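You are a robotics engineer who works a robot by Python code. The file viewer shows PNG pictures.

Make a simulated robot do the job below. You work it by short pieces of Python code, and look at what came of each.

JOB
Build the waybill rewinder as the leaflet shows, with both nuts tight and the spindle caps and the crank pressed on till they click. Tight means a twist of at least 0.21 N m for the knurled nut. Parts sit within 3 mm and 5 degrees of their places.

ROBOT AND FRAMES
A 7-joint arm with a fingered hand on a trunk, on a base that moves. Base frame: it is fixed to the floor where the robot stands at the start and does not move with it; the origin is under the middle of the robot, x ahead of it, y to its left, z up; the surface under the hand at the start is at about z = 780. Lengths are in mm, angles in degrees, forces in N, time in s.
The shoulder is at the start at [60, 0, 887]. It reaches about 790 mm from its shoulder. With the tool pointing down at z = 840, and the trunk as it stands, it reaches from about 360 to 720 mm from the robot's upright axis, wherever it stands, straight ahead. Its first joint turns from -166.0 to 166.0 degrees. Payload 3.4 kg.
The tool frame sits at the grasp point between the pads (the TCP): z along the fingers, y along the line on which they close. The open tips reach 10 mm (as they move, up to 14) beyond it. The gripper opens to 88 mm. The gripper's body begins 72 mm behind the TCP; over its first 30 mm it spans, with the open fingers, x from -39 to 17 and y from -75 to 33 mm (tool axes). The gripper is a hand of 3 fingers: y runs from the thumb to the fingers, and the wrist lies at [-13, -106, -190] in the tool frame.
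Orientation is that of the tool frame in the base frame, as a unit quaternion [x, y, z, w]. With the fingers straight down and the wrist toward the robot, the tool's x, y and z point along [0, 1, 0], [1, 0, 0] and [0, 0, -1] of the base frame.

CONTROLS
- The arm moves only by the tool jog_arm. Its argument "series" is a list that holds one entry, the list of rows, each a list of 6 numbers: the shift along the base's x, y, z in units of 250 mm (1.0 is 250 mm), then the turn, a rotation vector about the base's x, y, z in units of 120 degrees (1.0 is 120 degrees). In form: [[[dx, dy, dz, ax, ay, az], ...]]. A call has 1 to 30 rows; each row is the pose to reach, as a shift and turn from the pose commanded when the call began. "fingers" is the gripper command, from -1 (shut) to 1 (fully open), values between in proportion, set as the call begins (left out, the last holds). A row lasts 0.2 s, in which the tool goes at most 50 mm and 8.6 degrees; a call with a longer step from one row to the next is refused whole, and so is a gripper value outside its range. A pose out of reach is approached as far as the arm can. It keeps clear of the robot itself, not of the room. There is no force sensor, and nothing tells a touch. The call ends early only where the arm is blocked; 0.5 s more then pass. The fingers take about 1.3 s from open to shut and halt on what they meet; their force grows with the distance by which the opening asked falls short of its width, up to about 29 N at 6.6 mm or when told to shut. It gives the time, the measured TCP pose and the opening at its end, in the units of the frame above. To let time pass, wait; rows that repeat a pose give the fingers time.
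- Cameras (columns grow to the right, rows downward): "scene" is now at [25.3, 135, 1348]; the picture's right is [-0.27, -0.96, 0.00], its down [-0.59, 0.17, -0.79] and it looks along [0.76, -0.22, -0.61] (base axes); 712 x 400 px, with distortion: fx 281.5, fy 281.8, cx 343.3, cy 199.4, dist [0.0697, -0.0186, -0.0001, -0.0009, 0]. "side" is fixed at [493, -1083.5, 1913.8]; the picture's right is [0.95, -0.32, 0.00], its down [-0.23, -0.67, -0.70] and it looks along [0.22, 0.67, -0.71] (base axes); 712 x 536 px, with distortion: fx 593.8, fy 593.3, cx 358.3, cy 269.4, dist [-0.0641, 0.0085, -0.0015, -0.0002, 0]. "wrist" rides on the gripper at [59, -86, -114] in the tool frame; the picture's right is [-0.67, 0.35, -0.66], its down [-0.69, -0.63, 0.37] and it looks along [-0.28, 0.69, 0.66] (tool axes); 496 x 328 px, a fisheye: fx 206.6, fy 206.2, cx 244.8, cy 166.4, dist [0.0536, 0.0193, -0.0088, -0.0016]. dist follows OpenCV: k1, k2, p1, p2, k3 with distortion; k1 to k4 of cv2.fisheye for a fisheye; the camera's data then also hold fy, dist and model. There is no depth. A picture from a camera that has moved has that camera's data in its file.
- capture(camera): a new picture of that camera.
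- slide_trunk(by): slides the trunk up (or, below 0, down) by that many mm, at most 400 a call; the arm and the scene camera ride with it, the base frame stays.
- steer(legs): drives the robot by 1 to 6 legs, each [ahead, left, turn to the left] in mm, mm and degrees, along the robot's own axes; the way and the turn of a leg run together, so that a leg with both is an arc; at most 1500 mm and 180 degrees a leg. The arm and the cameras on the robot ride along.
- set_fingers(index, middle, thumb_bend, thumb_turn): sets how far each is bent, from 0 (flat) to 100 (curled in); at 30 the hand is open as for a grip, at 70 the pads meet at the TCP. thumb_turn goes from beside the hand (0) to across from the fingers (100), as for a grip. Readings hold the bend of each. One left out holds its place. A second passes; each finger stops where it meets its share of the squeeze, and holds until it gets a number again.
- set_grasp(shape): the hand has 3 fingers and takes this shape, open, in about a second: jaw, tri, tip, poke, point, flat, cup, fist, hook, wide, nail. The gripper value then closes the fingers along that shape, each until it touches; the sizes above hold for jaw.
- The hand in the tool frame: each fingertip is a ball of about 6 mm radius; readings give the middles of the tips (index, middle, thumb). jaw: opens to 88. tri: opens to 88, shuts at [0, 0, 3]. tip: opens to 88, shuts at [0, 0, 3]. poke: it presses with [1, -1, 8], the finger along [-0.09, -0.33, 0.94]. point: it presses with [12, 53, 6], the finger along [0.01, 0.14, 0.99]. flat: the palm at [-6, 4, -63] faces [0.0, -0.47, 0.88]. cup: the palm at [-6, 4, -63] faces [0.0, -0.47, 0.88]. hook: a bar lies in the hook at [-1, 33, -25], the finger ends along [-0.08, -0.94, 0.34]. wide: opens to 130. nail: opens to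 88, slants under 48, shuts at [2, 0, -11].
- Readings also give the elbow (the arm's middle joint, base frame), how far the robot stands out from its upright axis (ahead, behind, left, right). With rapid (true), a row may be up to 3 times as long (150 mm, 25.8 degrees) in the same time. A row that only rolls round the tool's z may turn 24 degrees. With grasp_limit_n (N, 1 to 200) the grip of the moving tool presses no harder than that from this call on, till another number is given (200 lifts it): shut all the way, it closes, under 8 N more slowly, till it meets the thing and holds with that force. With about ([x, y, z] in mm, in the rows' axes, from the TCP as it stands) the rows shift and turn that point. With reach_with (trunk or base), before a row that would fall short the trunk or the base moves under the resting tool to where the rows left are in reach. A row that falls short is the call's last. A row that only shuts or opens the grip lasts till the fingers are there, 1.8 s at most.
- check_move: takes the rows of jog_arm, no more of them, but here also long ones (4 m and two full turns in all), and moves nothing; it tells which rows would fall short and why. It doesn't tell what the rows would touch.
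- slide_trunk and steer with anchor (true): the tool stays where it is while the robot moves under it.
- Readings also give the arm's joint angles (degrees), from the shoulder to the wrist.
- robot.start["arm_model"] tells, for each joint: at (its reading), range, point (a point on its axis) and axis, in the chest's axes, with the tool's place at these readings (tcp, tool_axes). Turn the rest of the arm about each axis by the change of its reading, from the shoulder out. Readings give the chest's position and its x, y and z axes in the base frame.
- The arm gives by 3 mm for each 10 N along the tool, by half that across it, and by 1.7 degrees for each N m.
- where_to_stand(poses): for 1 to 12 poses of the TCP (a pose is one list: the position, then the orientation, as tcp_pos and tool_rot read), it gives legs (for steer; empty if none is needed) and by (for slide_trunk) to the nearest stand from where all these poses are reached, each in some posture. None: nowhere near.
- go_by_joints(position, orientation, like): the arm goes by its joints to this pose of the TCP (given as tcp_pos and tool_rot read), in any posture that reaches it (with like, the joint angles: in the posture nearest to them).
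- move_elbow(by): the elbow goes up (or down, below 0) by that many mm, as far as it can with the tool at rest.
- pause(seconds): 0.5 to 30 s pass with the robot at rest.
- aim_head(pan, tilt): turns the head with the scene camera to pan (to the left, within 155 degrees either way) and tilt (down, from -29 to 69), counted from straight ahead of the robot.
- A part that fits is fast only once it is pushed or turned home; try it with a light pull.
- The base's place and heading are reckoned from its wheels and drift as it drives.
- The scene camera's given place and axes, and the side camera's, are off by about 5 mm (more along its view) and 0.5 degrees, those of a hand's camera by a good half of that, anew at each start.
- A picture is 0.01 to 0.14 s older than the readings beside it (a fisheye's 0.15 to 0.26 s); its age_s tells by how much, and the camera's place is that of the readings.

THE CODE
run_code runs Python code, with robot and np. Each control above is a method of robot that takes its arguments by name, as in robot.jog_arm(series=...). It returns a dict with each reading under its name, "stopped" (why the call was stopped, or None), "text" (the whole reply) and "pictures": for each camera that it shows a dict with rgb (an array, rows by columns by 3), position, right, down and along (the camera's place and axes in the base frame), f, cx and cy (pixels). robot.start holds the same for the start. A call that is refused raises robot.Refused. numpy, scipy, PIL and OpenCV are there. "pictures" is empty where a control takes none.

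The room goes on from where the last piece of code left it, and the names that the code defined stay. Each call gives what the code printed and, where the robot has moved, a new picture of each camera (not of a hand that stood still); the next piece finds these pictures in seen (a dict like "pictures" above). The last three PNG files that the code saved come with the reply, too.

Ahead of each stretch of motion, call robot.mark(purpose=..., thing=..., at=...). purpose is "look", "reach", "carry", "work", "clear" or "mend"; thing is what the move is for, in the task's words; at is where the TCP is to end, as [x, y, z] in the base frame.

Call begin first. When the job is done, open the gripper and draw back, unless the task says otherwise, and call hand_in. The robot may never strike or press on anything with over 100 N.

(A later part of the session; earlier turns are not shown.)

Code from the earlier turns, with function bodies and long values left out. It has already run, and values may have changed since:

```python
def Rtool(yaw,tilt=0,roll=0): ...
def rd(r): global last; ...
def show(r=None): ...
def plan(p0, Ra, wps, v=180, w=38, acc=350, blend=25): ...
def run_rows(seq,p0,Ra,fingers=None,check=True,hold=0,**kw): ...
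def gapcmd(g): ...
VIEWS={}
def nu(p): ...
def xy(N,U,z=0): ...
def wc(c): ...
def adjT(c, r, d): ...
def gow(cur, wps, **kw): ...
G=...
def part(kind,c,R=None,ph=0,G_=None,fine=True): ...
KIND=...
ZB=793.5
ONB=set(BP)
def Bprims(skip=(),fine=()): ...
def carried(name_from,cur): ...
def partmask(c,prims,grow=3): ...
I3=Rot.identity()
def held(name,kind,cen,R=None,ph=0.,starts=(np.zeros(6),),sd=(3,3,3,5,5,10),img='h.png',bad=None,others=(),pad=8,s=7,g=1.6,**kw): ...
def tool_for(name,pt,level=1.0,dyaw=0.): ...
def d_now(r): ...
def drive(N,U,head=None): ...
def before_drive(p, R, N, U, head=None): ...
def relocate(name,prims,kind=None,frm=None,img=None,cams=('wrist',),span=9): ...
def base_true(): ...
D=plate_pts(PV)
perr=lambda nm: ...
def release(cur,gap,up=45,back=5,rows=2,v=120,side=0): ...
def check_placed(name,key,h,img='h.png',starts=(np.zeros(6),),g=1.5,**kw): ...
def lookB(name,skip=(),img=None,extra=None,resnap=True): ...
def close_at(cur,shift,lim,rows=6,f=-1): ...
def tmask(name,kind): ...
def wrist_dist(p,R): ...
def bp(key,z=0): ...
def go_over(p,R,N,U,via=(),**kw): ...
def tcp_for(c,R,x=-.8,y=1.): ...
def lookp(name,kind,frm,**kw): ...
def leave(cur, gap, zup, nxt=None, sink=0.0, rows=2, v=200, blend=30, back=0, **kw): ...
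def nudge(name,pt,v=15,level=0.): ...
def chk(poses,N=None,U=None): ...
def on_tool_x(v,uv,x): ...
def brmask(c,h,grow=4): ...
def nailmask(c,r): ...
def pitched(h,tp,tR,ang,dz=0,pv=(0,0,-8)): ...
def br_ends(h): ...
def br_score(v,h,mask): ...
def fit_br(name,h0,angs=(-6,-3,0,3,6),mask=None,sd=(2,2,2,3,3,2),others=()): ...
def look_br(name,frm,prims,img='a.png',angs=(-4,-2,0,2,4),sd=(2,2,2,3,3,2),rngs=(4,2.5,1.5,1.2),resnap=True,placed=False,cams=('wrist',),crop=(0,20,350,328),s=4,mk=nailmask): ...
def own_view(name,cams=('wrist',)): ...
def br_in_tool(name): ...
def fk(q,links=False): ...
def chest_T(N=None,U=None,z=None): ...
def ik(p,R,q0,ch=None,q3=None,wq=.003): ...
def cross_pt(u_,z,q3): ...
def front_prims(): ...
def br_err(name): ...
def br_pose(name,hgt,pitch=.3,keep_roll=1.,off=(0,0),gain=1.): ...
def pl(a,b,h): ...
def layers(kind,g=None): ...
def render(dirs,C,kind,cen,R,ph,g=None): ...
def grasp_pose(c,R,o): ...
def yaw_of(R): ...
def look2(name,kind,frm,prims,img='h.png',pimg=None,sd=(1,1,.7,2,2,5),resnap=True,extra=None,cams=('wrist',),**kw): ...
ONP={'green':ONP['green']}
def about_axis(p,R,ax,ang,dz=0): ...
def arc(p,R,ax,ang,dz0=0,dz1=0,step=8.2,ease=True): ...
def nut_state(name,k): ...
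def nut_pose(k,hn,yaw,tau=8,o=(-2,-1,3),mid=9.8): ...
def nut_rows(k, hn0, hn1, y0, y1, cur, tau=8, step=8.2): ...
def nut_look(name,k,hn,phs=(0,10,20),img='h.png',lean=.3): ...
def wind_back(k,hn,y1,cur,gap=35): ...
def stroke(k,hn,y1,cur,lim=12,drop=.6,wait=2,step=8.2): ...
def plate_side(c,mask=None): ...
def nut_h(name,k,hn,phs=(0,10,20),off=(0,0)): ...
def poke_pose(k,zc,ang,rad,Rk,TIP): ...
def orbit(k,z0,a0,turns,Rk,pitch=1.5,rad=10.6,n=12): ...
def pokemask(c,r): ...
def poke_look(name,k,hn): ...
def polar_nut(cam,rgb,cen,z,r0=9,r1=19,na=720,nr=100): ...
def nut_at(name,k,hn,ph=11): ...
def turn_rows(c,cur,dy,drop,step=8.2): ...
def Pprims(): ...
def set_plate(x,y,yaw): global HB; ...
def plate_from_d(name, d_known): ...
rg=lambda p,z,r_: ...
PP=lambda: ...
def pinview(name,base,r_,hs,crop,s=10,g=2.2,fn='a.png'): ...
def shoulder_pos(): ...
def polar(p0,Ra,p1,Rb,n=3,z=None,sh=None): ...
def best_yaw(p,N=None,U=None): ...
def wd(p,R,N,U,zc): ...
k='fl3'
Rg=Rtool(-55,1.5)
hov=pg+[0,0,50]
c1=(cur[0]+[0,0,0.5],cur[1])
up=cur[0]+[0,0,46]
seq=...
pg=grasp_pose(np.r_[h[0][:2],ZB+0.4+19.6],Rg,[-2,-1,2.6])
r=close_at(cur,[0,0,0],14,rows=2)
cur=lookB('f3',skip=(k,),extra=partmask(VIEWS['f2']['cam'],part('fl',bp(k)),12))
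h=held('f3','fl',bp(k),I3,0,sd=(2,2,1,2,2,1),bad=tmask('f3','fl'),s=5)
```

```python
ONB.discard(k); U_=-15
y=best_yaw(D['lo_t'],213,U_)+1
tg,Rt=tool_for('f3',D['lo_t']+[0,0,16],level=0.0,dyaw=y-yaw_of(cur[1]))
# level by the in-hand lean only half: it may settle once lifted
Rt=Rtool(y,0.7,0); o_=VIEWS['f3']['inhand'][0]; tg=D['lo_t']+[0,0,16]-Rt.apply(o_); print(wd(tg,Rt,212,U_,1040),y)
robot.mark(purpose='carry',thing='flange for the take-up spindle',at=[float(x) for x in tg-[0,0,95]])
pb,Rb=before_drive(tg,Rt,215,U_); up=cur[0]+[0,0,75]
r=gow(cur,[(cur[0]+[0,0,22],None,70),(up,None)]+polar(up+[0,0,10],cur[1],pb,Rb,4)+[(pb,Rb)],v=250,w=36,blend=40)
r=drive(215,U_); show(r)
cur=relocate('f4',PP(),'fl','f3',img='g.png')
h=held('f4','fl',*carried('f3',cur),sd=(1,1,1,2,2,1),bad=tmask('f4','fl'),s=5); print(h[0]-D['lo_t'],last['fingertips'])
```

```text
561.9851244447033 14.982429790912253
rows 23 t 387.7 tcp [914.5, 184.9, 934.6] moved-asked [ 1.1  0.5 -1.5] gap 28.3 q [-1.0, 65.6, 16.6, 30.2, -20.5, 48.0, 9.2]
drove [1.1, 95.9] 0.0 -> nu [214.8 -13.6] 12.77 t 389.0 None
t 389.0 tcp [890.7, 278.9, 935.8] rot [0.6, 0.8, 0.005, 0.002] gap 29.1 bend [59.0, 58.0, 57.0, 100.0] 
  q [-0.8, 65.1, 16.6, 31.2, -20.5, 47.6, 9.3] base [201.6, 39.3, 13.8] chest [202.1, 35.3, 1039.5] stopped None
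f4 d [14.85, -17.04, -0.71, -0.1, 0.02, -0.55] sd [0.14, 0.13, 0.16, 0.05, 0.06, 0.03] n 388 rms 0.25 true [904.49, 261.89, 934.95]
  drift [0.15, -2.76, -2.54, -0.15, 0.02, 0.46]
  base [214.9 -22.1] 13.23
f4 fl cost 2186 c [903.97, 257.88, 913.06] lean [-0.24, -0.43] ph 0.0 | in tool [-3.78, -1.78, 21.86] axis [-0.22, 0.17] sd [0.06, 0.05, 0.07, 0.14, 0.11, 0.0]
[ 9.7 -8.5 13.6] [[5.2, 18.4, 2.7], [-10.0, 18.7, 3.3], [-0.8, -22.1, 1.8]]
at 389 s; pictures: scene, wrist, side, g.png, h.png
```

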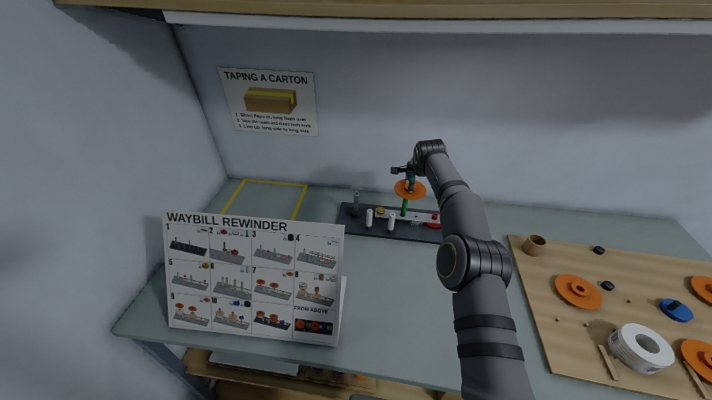

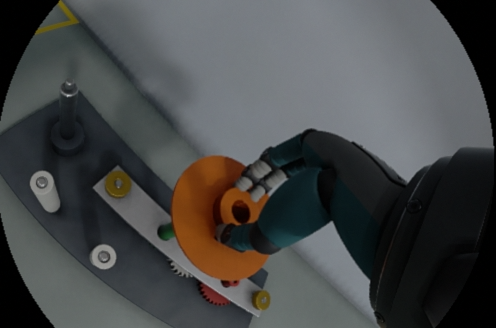

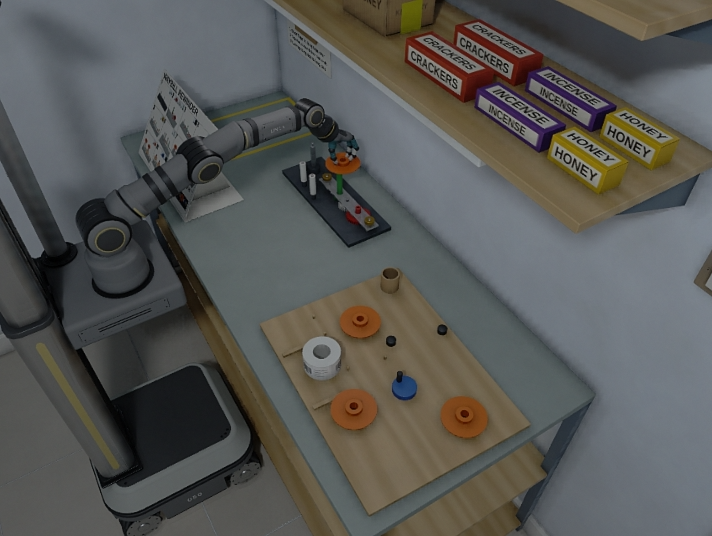

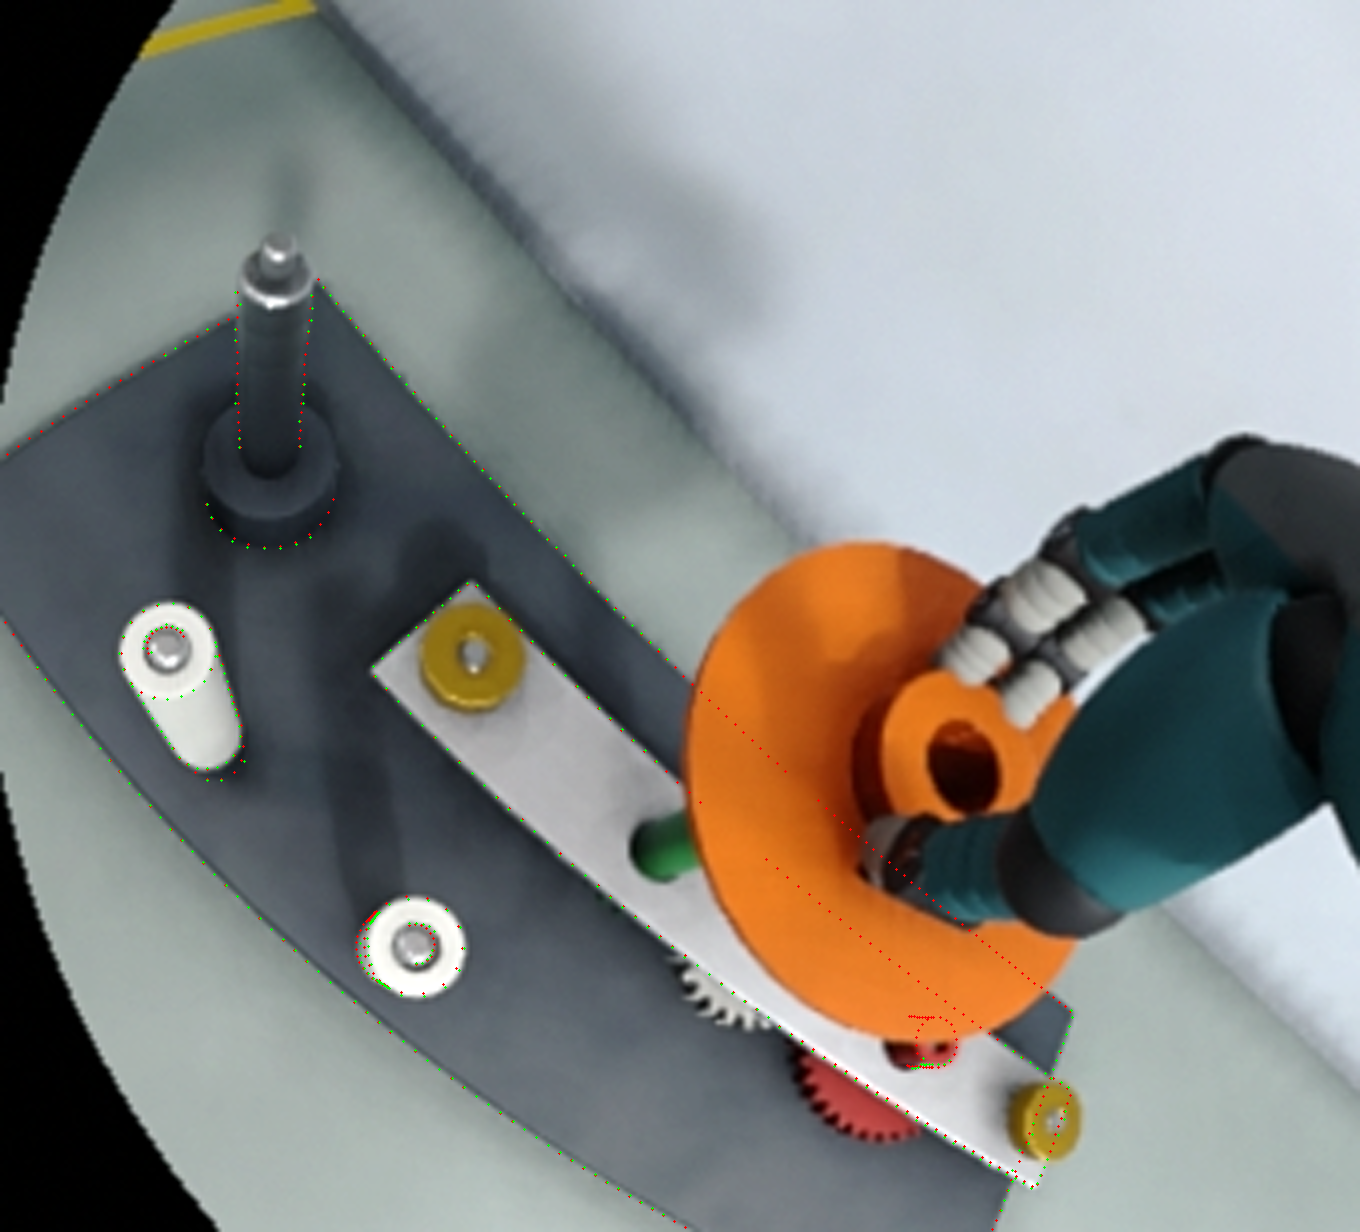

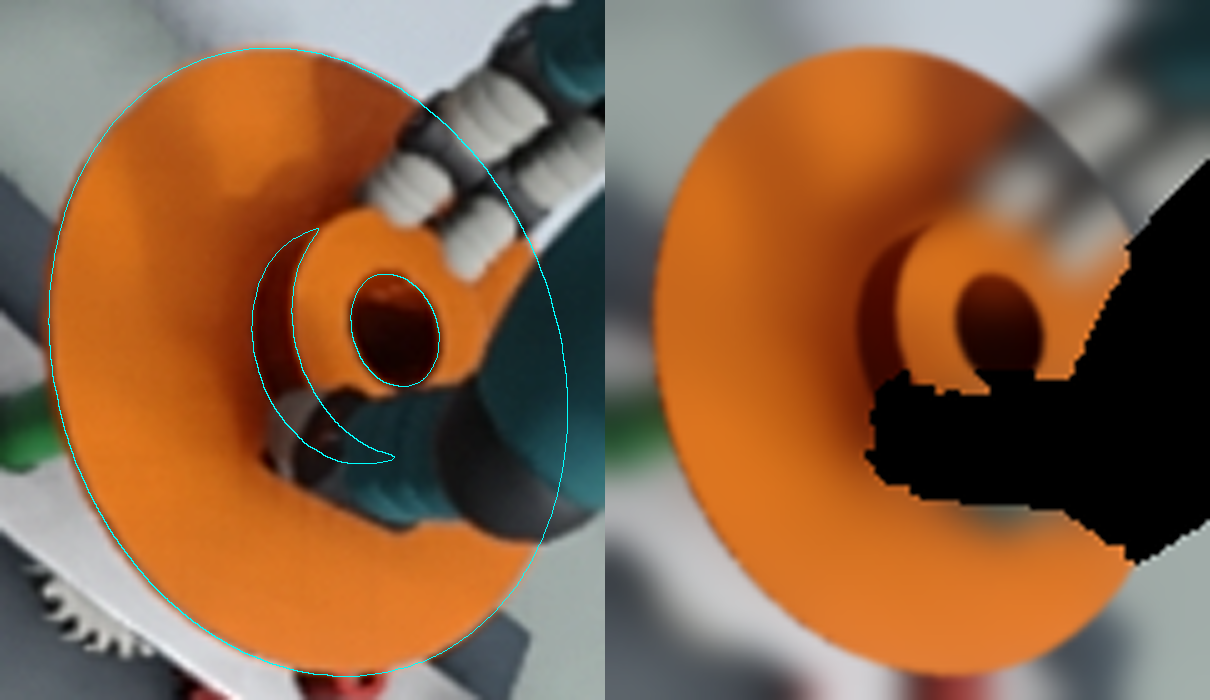

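```python
tg,Rt=tool_for('f4',D['lo_t']+[0,0,3],level=.7)
r=gow(cur,[(tg,Rt)],v=60,hold=1)
cur=look2('f5','fl','f4',PP(),sd=(.7,.7,.5,1.5,1.5,1),s=4); h=VIEWS['f5']['held']; print(h[0]-D['lo_t'],last['fingertips'],last['finger_gap'])
```

```text
rows 3 t 390.2 tcp [882.1, 286.7, 923.7] moved-asked [ 1.  -0.8 -1.5] gap 27.7 q [-1.2, 62.3, 15.6, 38.1, -21.1, 44.1, 12.0]
f5 d [13.7, -15.14, -0.03, 0.0, -0.07, -0.6] sd [0.22, 0.26, 0.18, 0.07, 0.09, 0.04] n 232 rms 0.18 true [895.19, 271.1, 924.41]
f5 fl cost 2354 c [894.7, 266.81, 902.25] lean [0.07, 1.06] ph 0.0 | in tool [-4.07, -1.72, 22.15] axis [1.17, 0.6] sd [0.07, 0.05, 0.08, 0.15, 0.13, 0.0]
[0.4 0.4 2.8] [[5.2, 18.4, 2.7], [-10.0, 18.7, 3.3], [-0.8, -22.1, 1.8]] 27.7
at 390 s; pictures: scene, wrist, side, h.png
```

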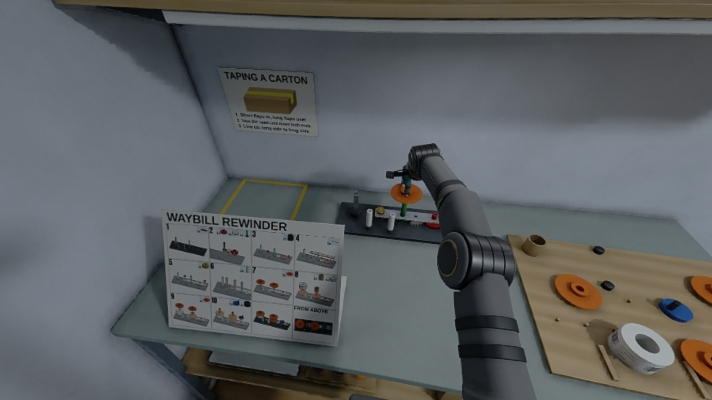

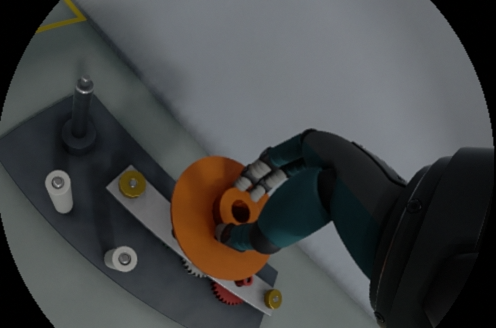

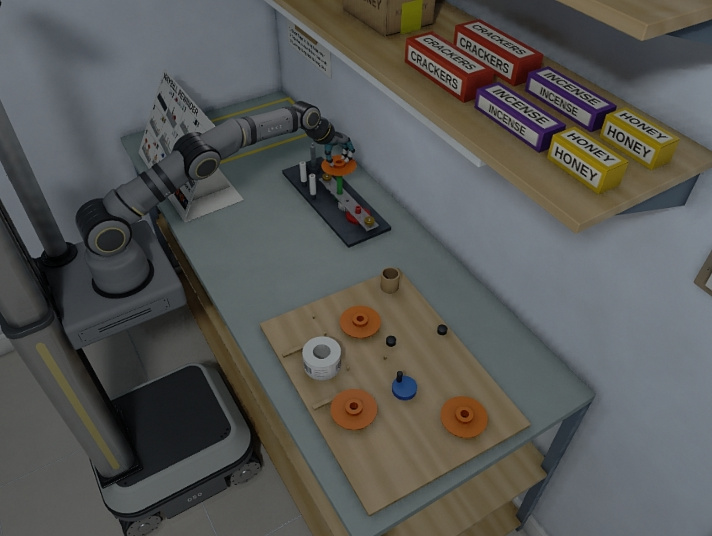

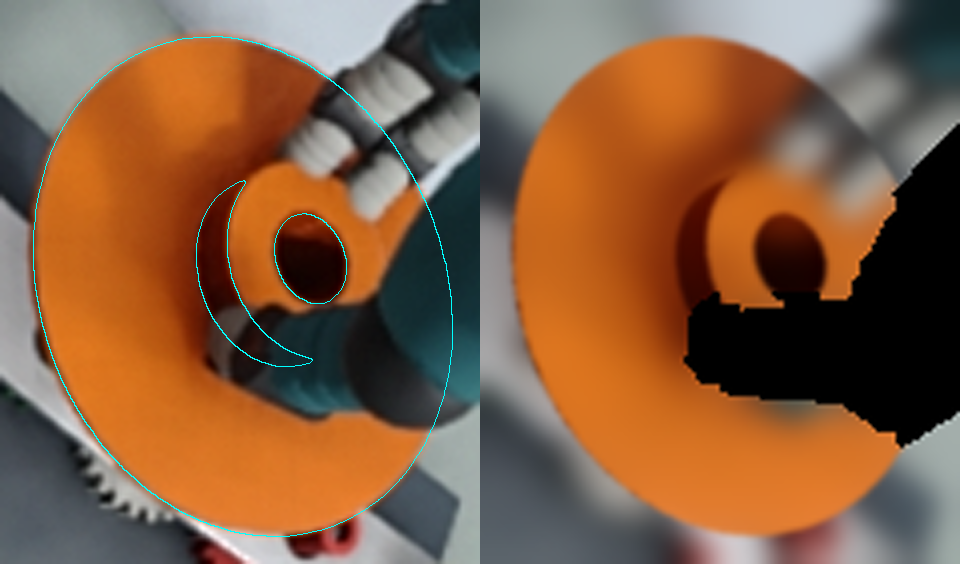

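```python
tg,Rt=tool_for('f5',D['lo_b']+[0,0,97.4],level=.7)
r=gow(cur,[(tg,Rt)],v=35,hold=1)
cur=look2('f6','fl','f5',PP(),sd=(.7,.7,.5,1.5,1.5,1),s=4); h=VIEWS['f6']['held']; print(h[0]-D['lo_b'],last['fingertips'],last['finger_gap'])
```

```text
rows 3 t 391.1 tcp [880.9, 286.8, 913.1] moved-asked [-0.8  0.8  0.2] gap 27.5 q [-0.7, 62.0, 15.5, 40.7, -21.0, 41.4, 12.5]
f6 d [13.73, -15.23, -0.01, -0.04, 0.07, -0.46] sd [0.19, 0.22, 0.16, 0.06, 0.08, 0.04] n 237 rms 0.19 true [894.23, 271.38, 914.94]
f6 fl cost 2267 c [893.47, 267.77, 892.93] lean [-0.01, 0.7] ph 0.0 | in tool [-3.49, -1.91, 21.96] axis [1.25, 0.7] sd [0.06, 0.05, 0.08, 0.14, 0.12, 0.0]
[-0.8  1.4 99. ] [[5.2, 18.4, 2.7], [-10.0, 18.7, 3.3], [-0.5, -23.1, 2.0]] 27.5
at 391 s; pictures: scene, wrist, side, h.png
```

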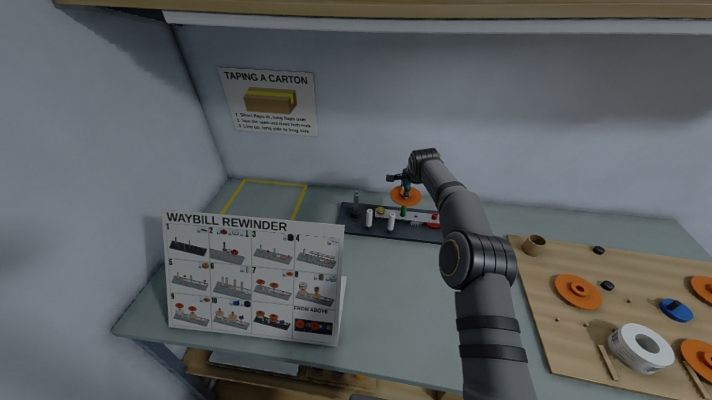

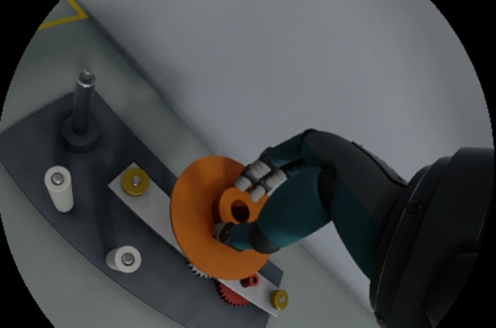

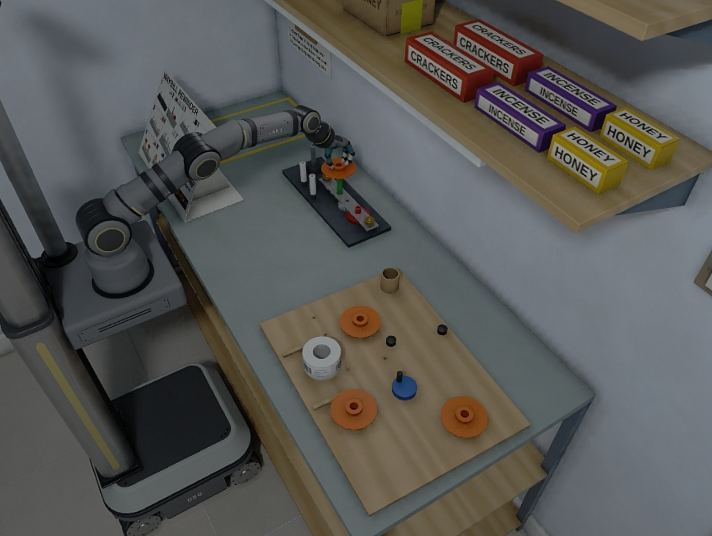

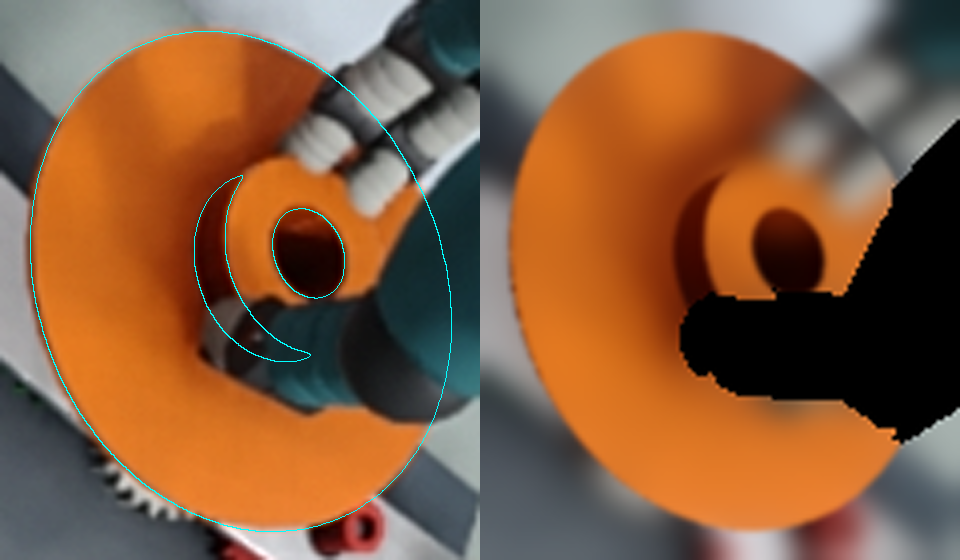

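```python
FB=np.array([-.3,.1,0])
r=nudge('f6',D['lo_b']+FB+[0,-.2,97.2],v=15)
cur=look2('f7','fl','f6',PP(),sd=(.7,.7,.5,1.5,1.5,1),s=4,img=None); h=VIEWS['f7']['held']; e=h[0]-D['lo_b']-FB; print(e,last['fingertips'],last['finger_gap'])
if np.hypot(e[0],e[1]+.15)<.8:
    t2=cur[0]+[-e[0]*.6,(-.3-e[1])*.6,91-e[2]]
    r=gow(cur,[(t2,None)],v=14,hold=1)
    cur=look2('f8','fl','f7',PP(),sd=(.7,.7,.6,2,2,1),s=4); h=VIEWS['f8']['held']; print(h[0]-D['lo_b'],cur[0]-t2)
```

```text
rows 2 t 392.0 tcp [882.1, 285.3, 910.9] moved-asked [ 0.7  0.  -0.4] gap 27.5 q [-0.5, 62.1, 15.5, 41.0, -20.9, 41.1, 12.3]
f7 d [12.18, -14.56, 0.3, -0.02, 0.04, -0.63] sd [0.18, 0.23, 0.16, 0.06, 0.08, 0.04] n 240 rms 0.18 true [894.29, 269.57, 911.78]
f7 fl cost 2236 c [893.41, 265.97, 889.79] lean [0.0, 0.91] ph 0.0 | in tool [-3.44, -2.0, 21.95] axis [1.42, 0.74] sd [0.06, 0.06, 0.08, 0.15, 0.13, 0.0]
[-0.6 -0.5 95.8] [[5.2, 18.4, 2.7], [-10.0, 18.7, 3.3], [0.7, -22.0, 2.7]] 27.5
rows 2 t 392.8 tcp [882.0, 285.0, 907.1] moved-asked [-0.4 -0.4  1. ] gap 28.3 q [-0.6, 62.6, 15.4, 40.9, -21.0, 40.6, 12.5]
f8 d [12.75, -15.6, 1.51, -0.04, 0.04, -0.63] sd [0.17, 0.2, 0.16, 0.06, 0.08, 0.04] n 243 rms 0.18 true [895.11, 269.31, 907.86]
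f8 fl cost 2251 c [894.29, 265.9, 885.89] lean [0.1, 0.07] ph 0.0 | in tool [-3.28, -1.9, 21.93] axis [0.61, 0.6] sd [0.06, 0.06, 0.08, 0.14, 0.13, 0.0]
[ 0.  -0.5 91.9] [ 0.5 -0.4  0.9]
at 393 s; pictures: scene, wrist, side, h.png
```

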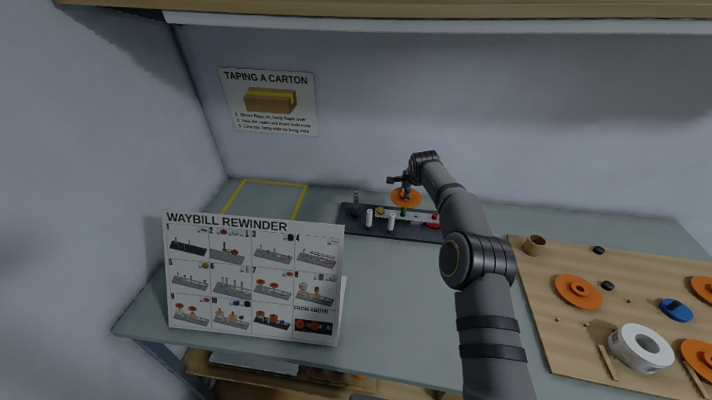

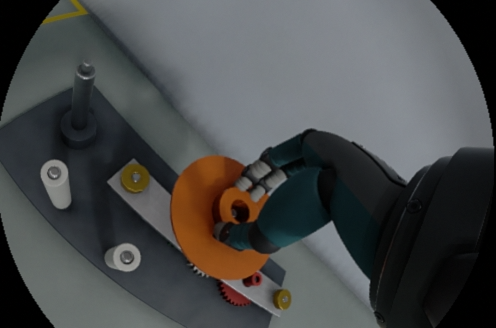

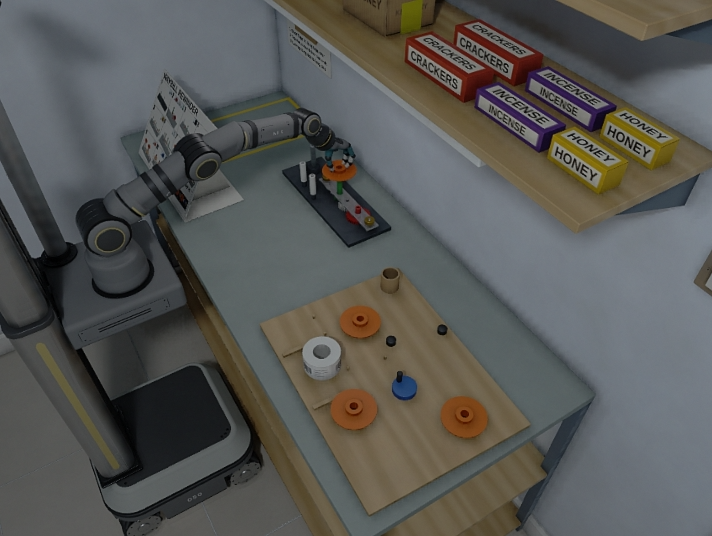

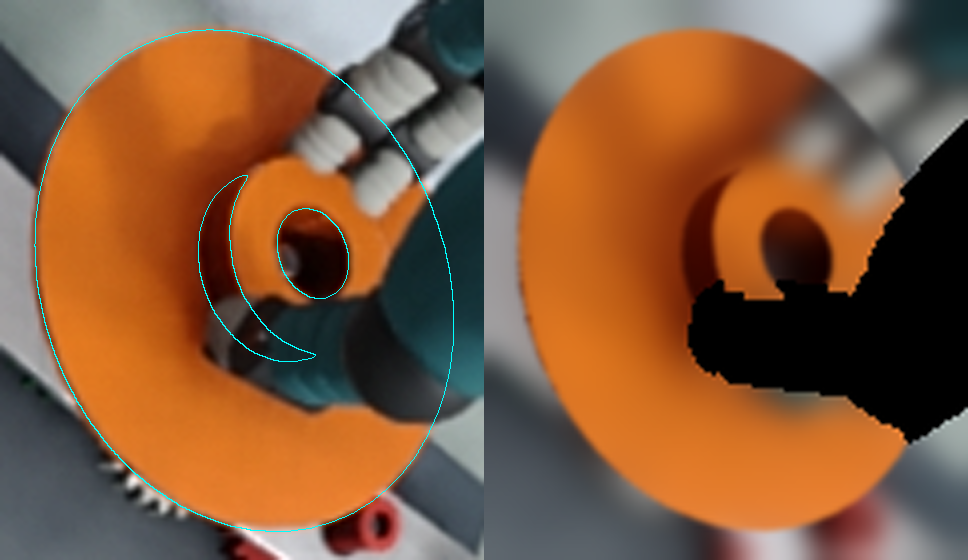

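```python
tg=cur[0]+[-0.1,0.2,24.5-(h[0][2]-793.94)]
r=gow(cur,[(tg+[0,0,45],None,45),(tg+[0,0,10],None,70),(tg,None,30)],hold=1)
cur=look2('f9','fl','f8',PP(),sd=(1,1,1,2,2,1),s=4); h=VIEWS['f9']['held']; print(h[0]-D['lo_b'],cur[0]-tg)
```

```text
rows 8 t 394.7 tcp [883.3, 285.9, 839.0] moved-asked [ 1.4  0.7 -0.7] gap 28.0 q [-1.1, 68.2, 13.4, 43.2, -21.6, 32.7, 14.1]
f9 d [12.64, -16.42, 1.54, 0.07, -0.01, -0.58] sd [0.08, 0.12, 0.1, 0.05, 0.07, 0.04] n 246 rms 0.15 true [894.67, 269.73, 840.32]
f9 fl cost 2170 c [894.05, 266.08, 818.01] lean [0.49, -0.74] ph 0.0 | in tool [-3.6, -1.78, 22.26] axis [-0.2, 0.79] sd [0.06, 0.06, 0.08, 0.18, 0.15, 0.0]
[-0.2 -0.3 24.1] [-0.3  0.2 -0.1]
at 395 s; pictures: scene, wrist, side, h.png
```

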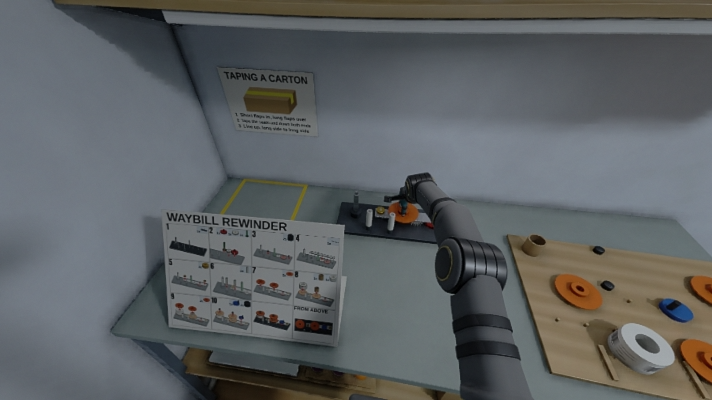

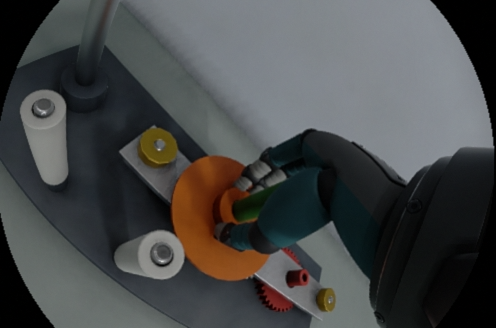

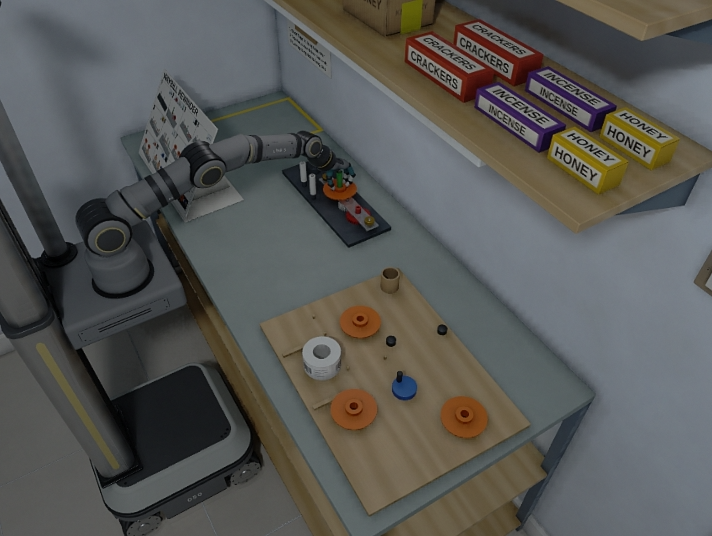

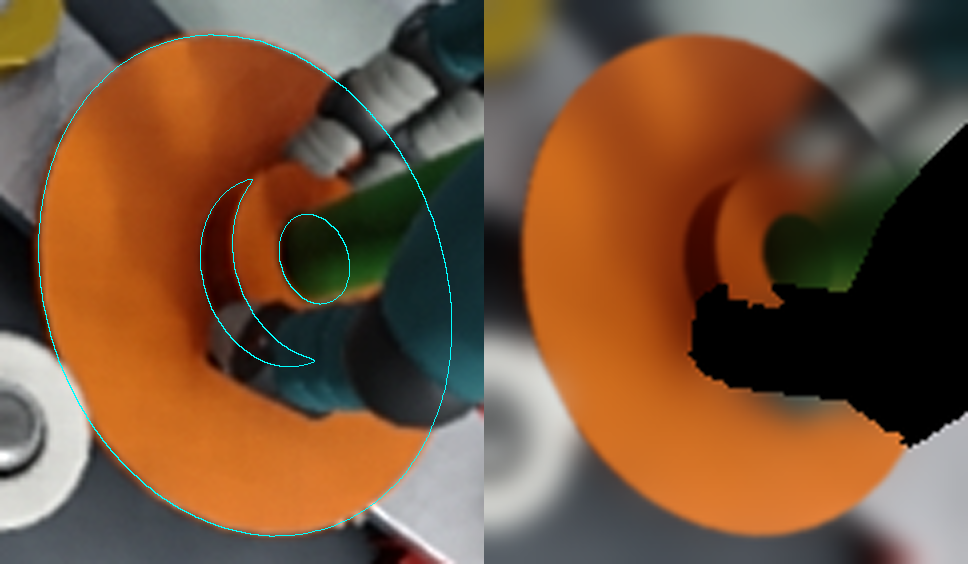

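```python
for kk in ('fl1','fl2','fl3','fl4'): KIND.setdefault(kk,'fl')
ONP['fl3']=(D['lo_b']+[0,0,20],I3,0.)
def leave_to(cur,gap,zup,hov,Rg,thing0,thing1,pg,lift=25,n=3,wait=2,v=250,w=40):
    robot.mark(purpose='clear',thing=thing0,at=[float(x) for x in np.r_[cur[0][:2],zup]])
    up=np.r_[cur[0][:2],zup]
    seq=[cur]*wait+plan(cur[0],cur[1],[(cur[0]+[0,0,min(25,(zup-cur[0][2])/2)],None,120),(up,None,170),(up+[0,0,12],None)]+polar(up+[0,0,14],cur[1],hov+[0,0,lift],Rg,n)+[(hov,Rg)],v=v,w=w,blend=40)
    robot.mark(purpose='reach',thing=thing1,at=[float(x) for x in pg])
    r=run_rows(seq,*cur,fingers=gapcmd(gap),hold=1); show(r); return r
k='fl1'; Rg=Rtool(best_yaw(bp(k))+6,1.2); pg=grasp_pose(bp(k,20.0),Rg,[-2,-1,2.6]); hov=pg+[4,-3,42]
r=leave_to(cur,52,912,hov,Rg,'flange for the take-up spindle','flange for the supply spindle',pg,lift=45)
cur=relocate('g1',Bprims())
h=held('g1','fl',bp(k),I3,0,sd=(2,2,1,.3,.3,1),bad=tmask('g1','fl'),s=4); print(h[0]-bp(k),cur[0]-pg)
```

```text
t 400.6 tcp [787.8, -200.9, 856.7] rot [0.842, 0.54, 0.006, 0.008] gap 51.4 bend [46.0, 47.0, 47.0, 100.0] 
  q [45.9, 43.9, 7.1, 83.3, -9.2, 15.0, 4.1] base [201.6, 39.2, 13.8] chest [203.1, 34.6, 1040.3] stopped None
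g1 d [6.14, -13.2, 0.03, 0.08, 0.1, -1.1] sd [0.09, 0.07, 0.1, 0.04, 0.05, 0.03] n 454 rms 0.25 true [792.79, -215.07, 857.34]
  drift [-1.56, 2.23, -1.51, 0.03, 0.1, -0.51]
  base [215.7 -14.3] 12.68
g1 fl cost 1026 c [793.96, -215.26, 793.36] lean [-0.16, -0.05] ph 0.0 | in tool [0.28, -0.05, 63.99] axis [-0.06, 0.94] sd [0.11, 0.11, 0.11, 0.16, 0.14, 0.0]
[-0.1  0.3  0.2] [-2.9 -0.9 41.6]
at 401 s; pictures: scene, wrist, side, h.png
```

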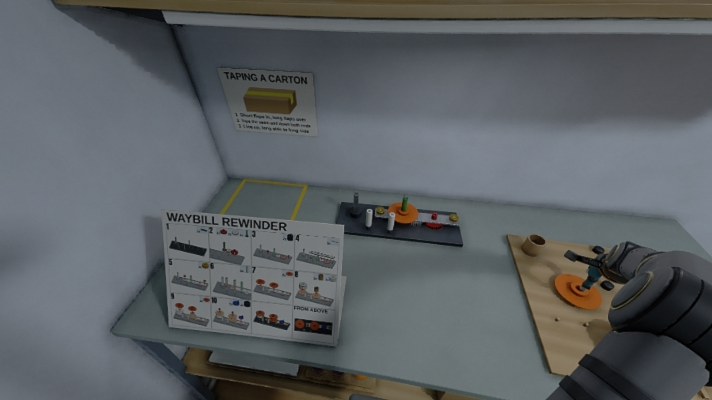

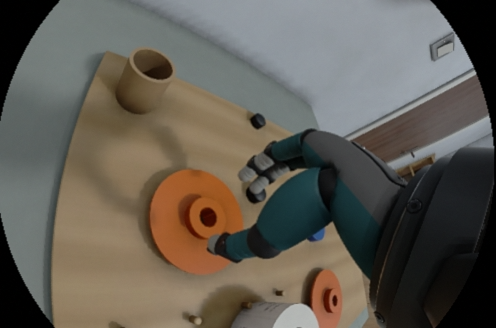

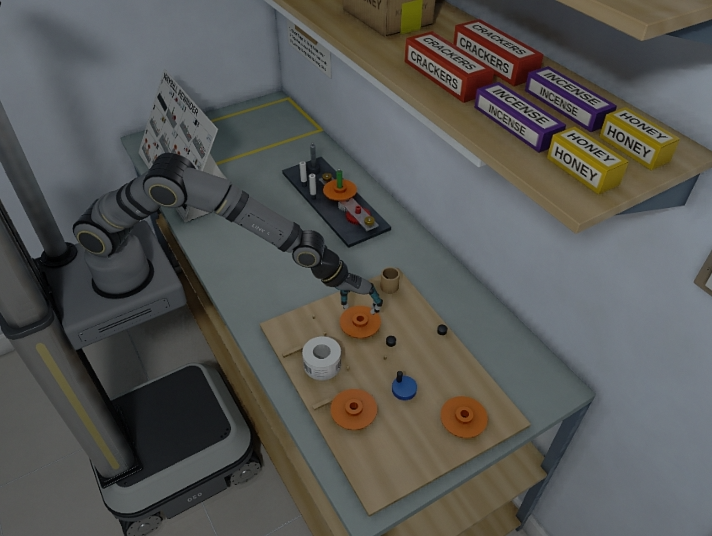

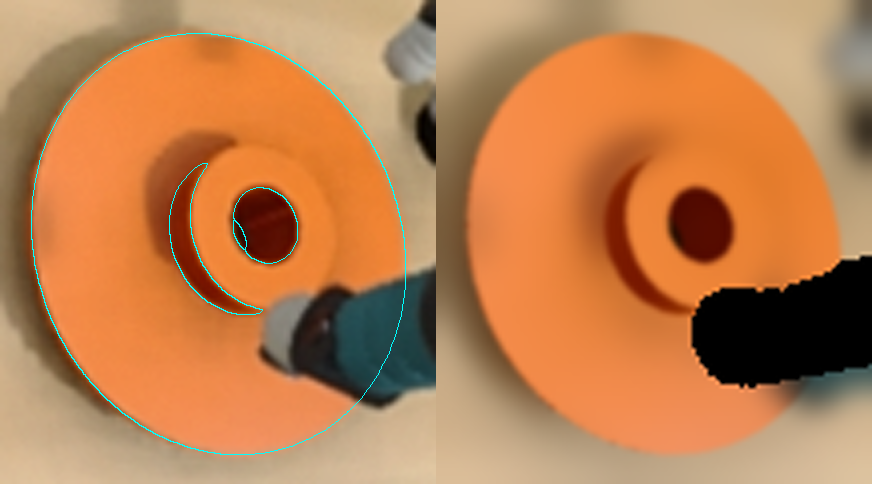

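```python
def pick_flange(tag,k,h,Rg,lim=11):
    global cur
    pg=grasp_pose(np.r_[h[0][:2],ZB+19.6],Rg,[-2.3,-1.3,2.6])
    r=gow(cur,[(pg+[0,0,20],Rg),(pg+[0,0,3.5],Rg,50)],v=100,blend=6,hold=1)
    ex=partmask(adjT(wc(robot.capture(camera='wrist')['pictures']['wrist']),last,d_now(last)),part('fl',bp(k)),4)
    cur=lookB(tag+'2')
    h=held(tag+'2','fl',bp(k),I3,0,sd=(2,2,1,.3,.3,1),bad=tmask(tag+'2','fl'),img=None); print(h[0]-bp(k),cur[0]-pg)
    pg=grasp_pose(h[0]+[0,0,19.3],Rg,[-2.3,-1.3,2.6]); assert np.linalg.norm((pg-cur[0])[:2])<4.5 and -7<(pg-cur[0])[2]<1
    r=run_rows([(pg,Rg)]*1,*cur)
    r=close_at(cur,[0,0,0],lim,rows=2)
    cur=lookB(tag+'3',skip=(k,),extra=partmask(VIEWS[tag+'2']['cam'],part('fl',bp(k)),10))
    h=held(tag+'3','fl',bp(k),I3,0,sd=(2,2,1,2,2,1),bad=tmask(tag+'3','fl'),s=4); print(h[0]-bp(k),cur[0]-pg,last['fingertips']); return h
h=pick_flange('g',k,h,Rg)
```

```text
rows 5 t 402.0 tcp [789.5, -200.6, 818.3] moved-asked [-1.6 -1.1  0.1] gap 51.4 q [44.5, 49.1, 5.6, 82.2, -9.4, 10.9, 4.7]
g2 d [6.55, -12.99, 1.11, 0.02, 0.14, -1.05] sd [0.08, 0.06, 0.07, 0.03, 0.05, 0.03] n 392 rms 0.29 true [795.93, -213.3, 819.65]
g2 fl cost 1879 c [793.94, -215.39, 793.28] lean [-0.06, 0.2] ph 0.0 | in tool [-2.79, -1.38, 26.35] axis [0.24, 0.94] sd [0.06, 0.06, 0.09, 0.17, 0.13, 0.0]
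[-0.1  0.2  0.1] [-0.1  0.4  4.3]
t 403.6 gap 33.8 tips [[4.7, 19.6, 3.8], [-9.1, 20.4, 3.6], [-0.2, -27.4, 1.8]] None
g3 d [6.48, -11.38, -0.01, 0.06, 0.12, -1.11] sd [0.12, 0.09, 0.09, 0.04, 0.05, 0.04] n 301 rms 0.25 true [795.78, -212.89, 815.83]
g3 fl cost 1824 c [794.43, -215.73, 793.59] lean [-0.88, 1.82] ph 0.0 | in tool [-3.03, -0.53, 22.24] axis [0.97, -0.2] sd [0.06, 0.06, 0.09, 0.18, 0.15, 0.0]
[ 0.4 -0.2  0.5] [-0.3  1.   0.6] [[4.7, 19.6, 3.8], [-9.1, 20.4, 3.6], [-0.2, -27.4, 1.8]]
at 404 s; pictures: scene, wrist, side, h.png
```

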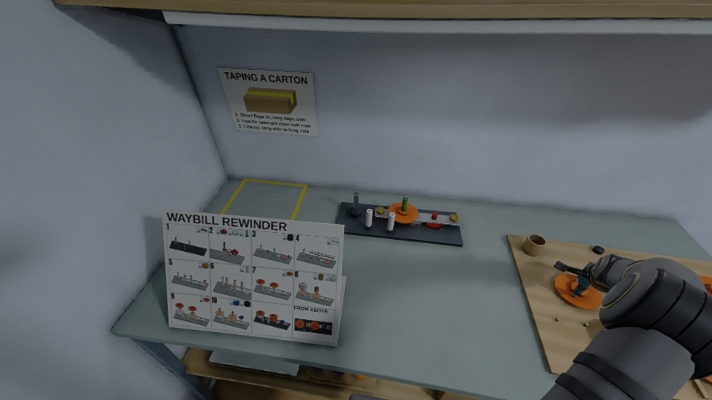

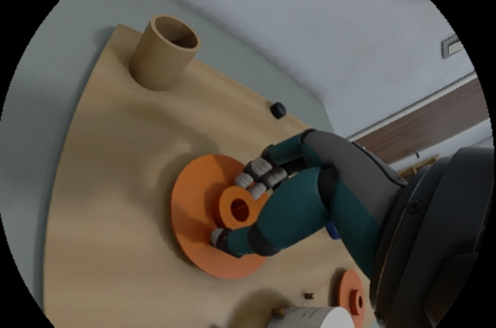

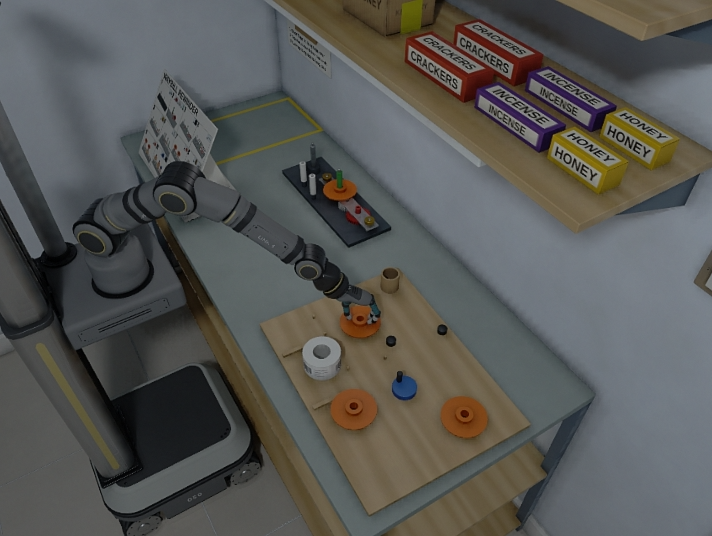

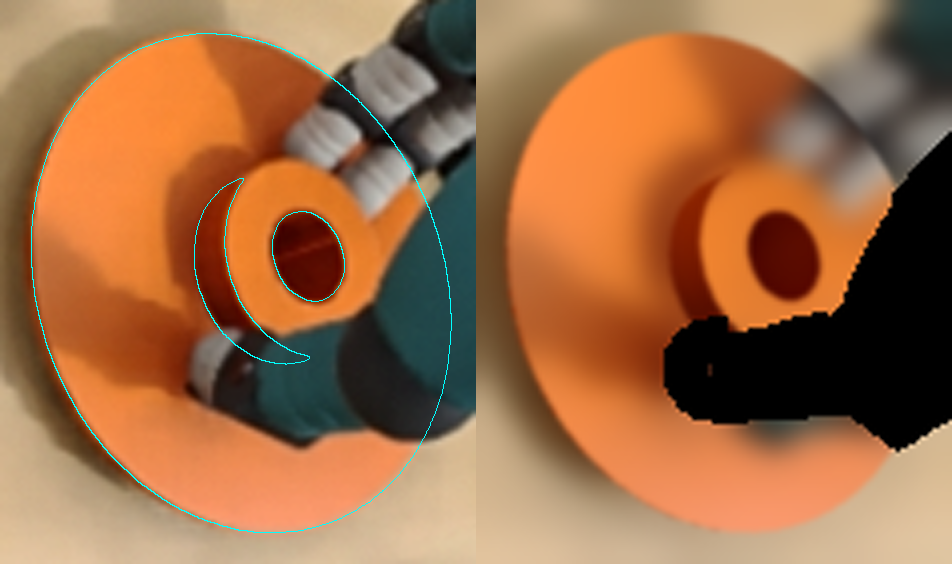

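```python
r=close_at(cur,[0,0,0],13,rows=2)
cur=lookB('g4',skip=(k,),extra=partmask(VIEWS['g2']['cam'],part('fl',bp(k)),10))
h=held('g4','fl',bp(k),I3,0,sd=(2,2,1,2,2,1),bad=tmask('g4','fl'),s=4); print(h[0]-bp(k),last['fingertips'],last['bend'])
```

```text
t 404.6 gap 28.5 tips [[5.2, 18.3, 3.3], [-10.2, 18.5, 3.8], [0.2, -24.2, 2.7]] None
g4 d [6.65, -11.81, 0.19, 0.06, 0.05, -1.08] sd [0.14, 0.1, 0.09, 0.04, 0.05, 0.04] n 301 rms 0.32 true [796.1, -213.34, 815.88]
g4 fl cost 1699 c [793.56, -214.9, 793.82] lean [-0.7, 1.22] ph 0.0 | in tool [-2.39, -2.19, 22.02] axis [0.54, 0.31] sd [0.06, 0.06, 0.09, 0.18, 0.13, 0.0]
[-0.5  0.7  0.7] [[5.2, 18.3, 3.3], [-10.2, 18.5, 3.8], [0.2, -24.2, 2.7]] [59.0, 58.0, 55.0, 100.0]
at 405 s; pictures: scene, wrist, side, h.png
```

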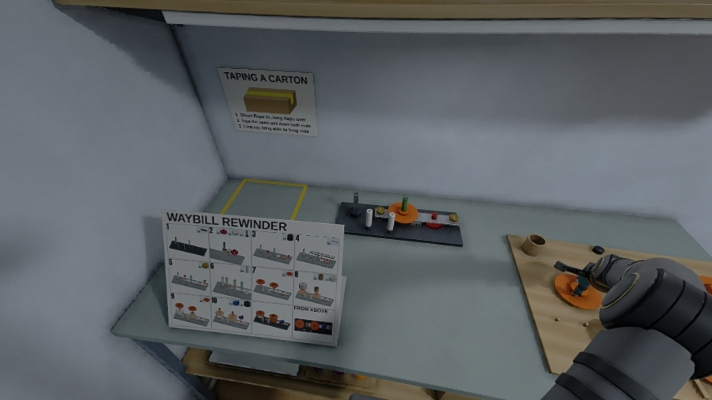

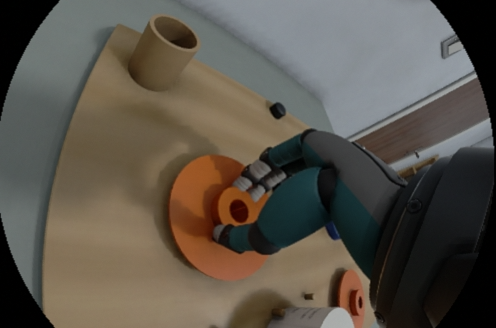

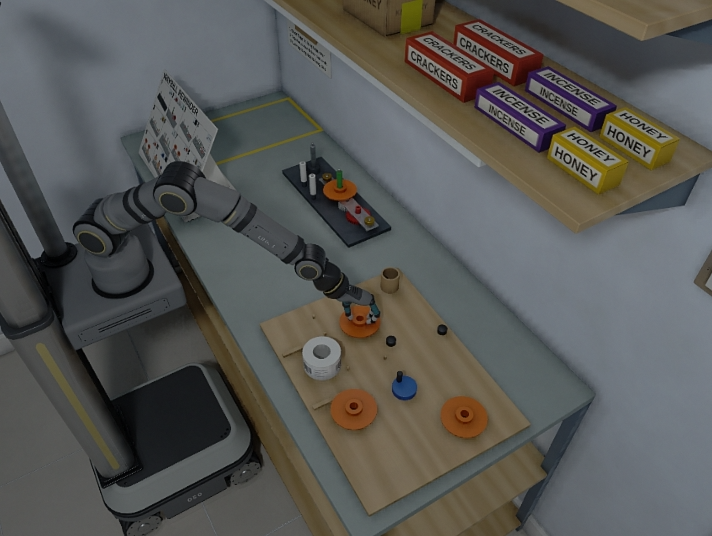

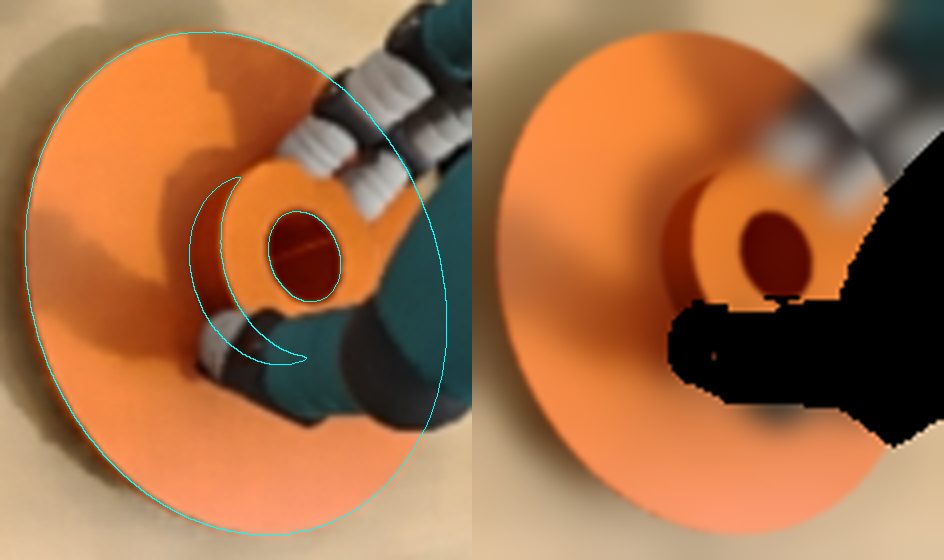

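```python
LEAF=[xy(640,208,1047),xy(640,560,1047),xy(540,208,790),xy(730,208,783)]
def segdist(a,b,c,d):
    s=np.linspace(0,1,60)[:,None]; A=a+(b-a)*s; B=c+(d-c)*s; return np.sqrt(((A[:,None]-B[None])**2).sum(-1)).min()
def leaf_clear(p,R,N,U,zc,q3=None,q0=(-10,62,15,38,-21,44,12)):
    ch=chest_T(N,U,zc); q,e=ik(p,R,q0,ch,q3); pts=ch[1].apply(fk(q,True)[2])+ch[0]; chain=[pts[1],pts[3],pts[5]]
    dd=min(segdist(chain[i],chain[i+1],LEAF[0],LEAF[j]) for i in (0,1) for j in (1,2,3)); return round(dd,1),np.round(q).tolist(),round(e,1),np.round(nu(pts[3])).tolist()
for U_ in (90,105,120):
    y=best_yaw(D['sup_t'],213,U_)+1; Rt=Rtool(y,.6)
    for hb in (120,24):
        p=D['sup_t']+[0,0,hb-105.5]-Rt.apply([-2.5,-2,22])
        print(U_,hb,round(wd(p,Rt,212,U_,1102),1),[leaf_clear(p,Rt,212,U_,1102,q3) for q3 in (15,-20)])
print(last['stands out'],last['trunk travel left (down, up)'])
```

```text
90 120 564.5 [(np.float64(113.0), [-6.0, 69.0, 15.0, 36.0, -23.0, 39.0, 13.0], np.float64(0.0), [524.0, 126.0, 1166.0]), (np.float64(105.9), [-18.0, 69.0, -20.0, 36.0, 20.0, 39.0, -1.0], np.float64(0.0), [518.0, 157.0, 1165.0])]
90 24 568.7 [(np.float64(58.0), [-7.0, 81.0, 15.0, 31.0, -26.0, 32.0, 15.0], np.float64(0.0), [532.0, 130.0, 1110.0]), (np.float64(45.4), [-17.0, 82.0, -20.0, 31.0, 22.0, 32.0, -1.0], np.float64(0.0), [526.0, 155.0, 1109.0])]
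105 120 561.7 [(np.float64(114.0), [-5.0, 67.0, 15.0, 39.0, -23.0, 38.0, 14.0], np.float64(0.0), [524.0, 134.0, 1173.0]), (np.float64(107.3), [-17.0, 68.0, -20.0, 39.0, 20.0, 38.0, -2.0], np.float64(0.0), [518.0, 168.0, 1171.0])]
105 24 565.9 [(np.float64(56.5), [-5.0, 79.0, 15.0, 34.0, -27.0, 31.0, 16.0], np.float64(0.0), [532.0, 137.0, 1118.0]), (np.float64(43.3), [-17.0, 80.0, -20.0, 34.0, 23.0, 30.0, -2.0], np.float64(0.0), [527.0, 167.0, 1117.0])]
120 120 559.2 [(np.float64(114.6), [-3.0, 66.0, 15.0, 41.0, -23.0, 37.0, 14.0], np.float64(0.0), [523.0, 142.0, 1178.0]), (np.float64(108.6), [-16.0, 67.0, -20.0, 41.0, 21.0, 37.0, -3.0], np.float64(0.0), [517.0, 179.0, 1176.0])]
120 24 563.5 [(np.float64(54.9), [-4.0, 78.0, 15.0, 37.0, -27.0, 29.0, 17.0], np.float64(0.0), [533.0, 145.0, 1124.0]), (np.float64(42.2), [-16.0, 78.0, -20.0, 37.0, 24.0, 29.0, -3.0], np.float64(0.0), [527.0, 179.0, 1123.0])]
[554.0, 268.0, 280.0, 412.0] [-512.0, 78.0]
at 405 s; pictures: none, as the robot has not moved
```

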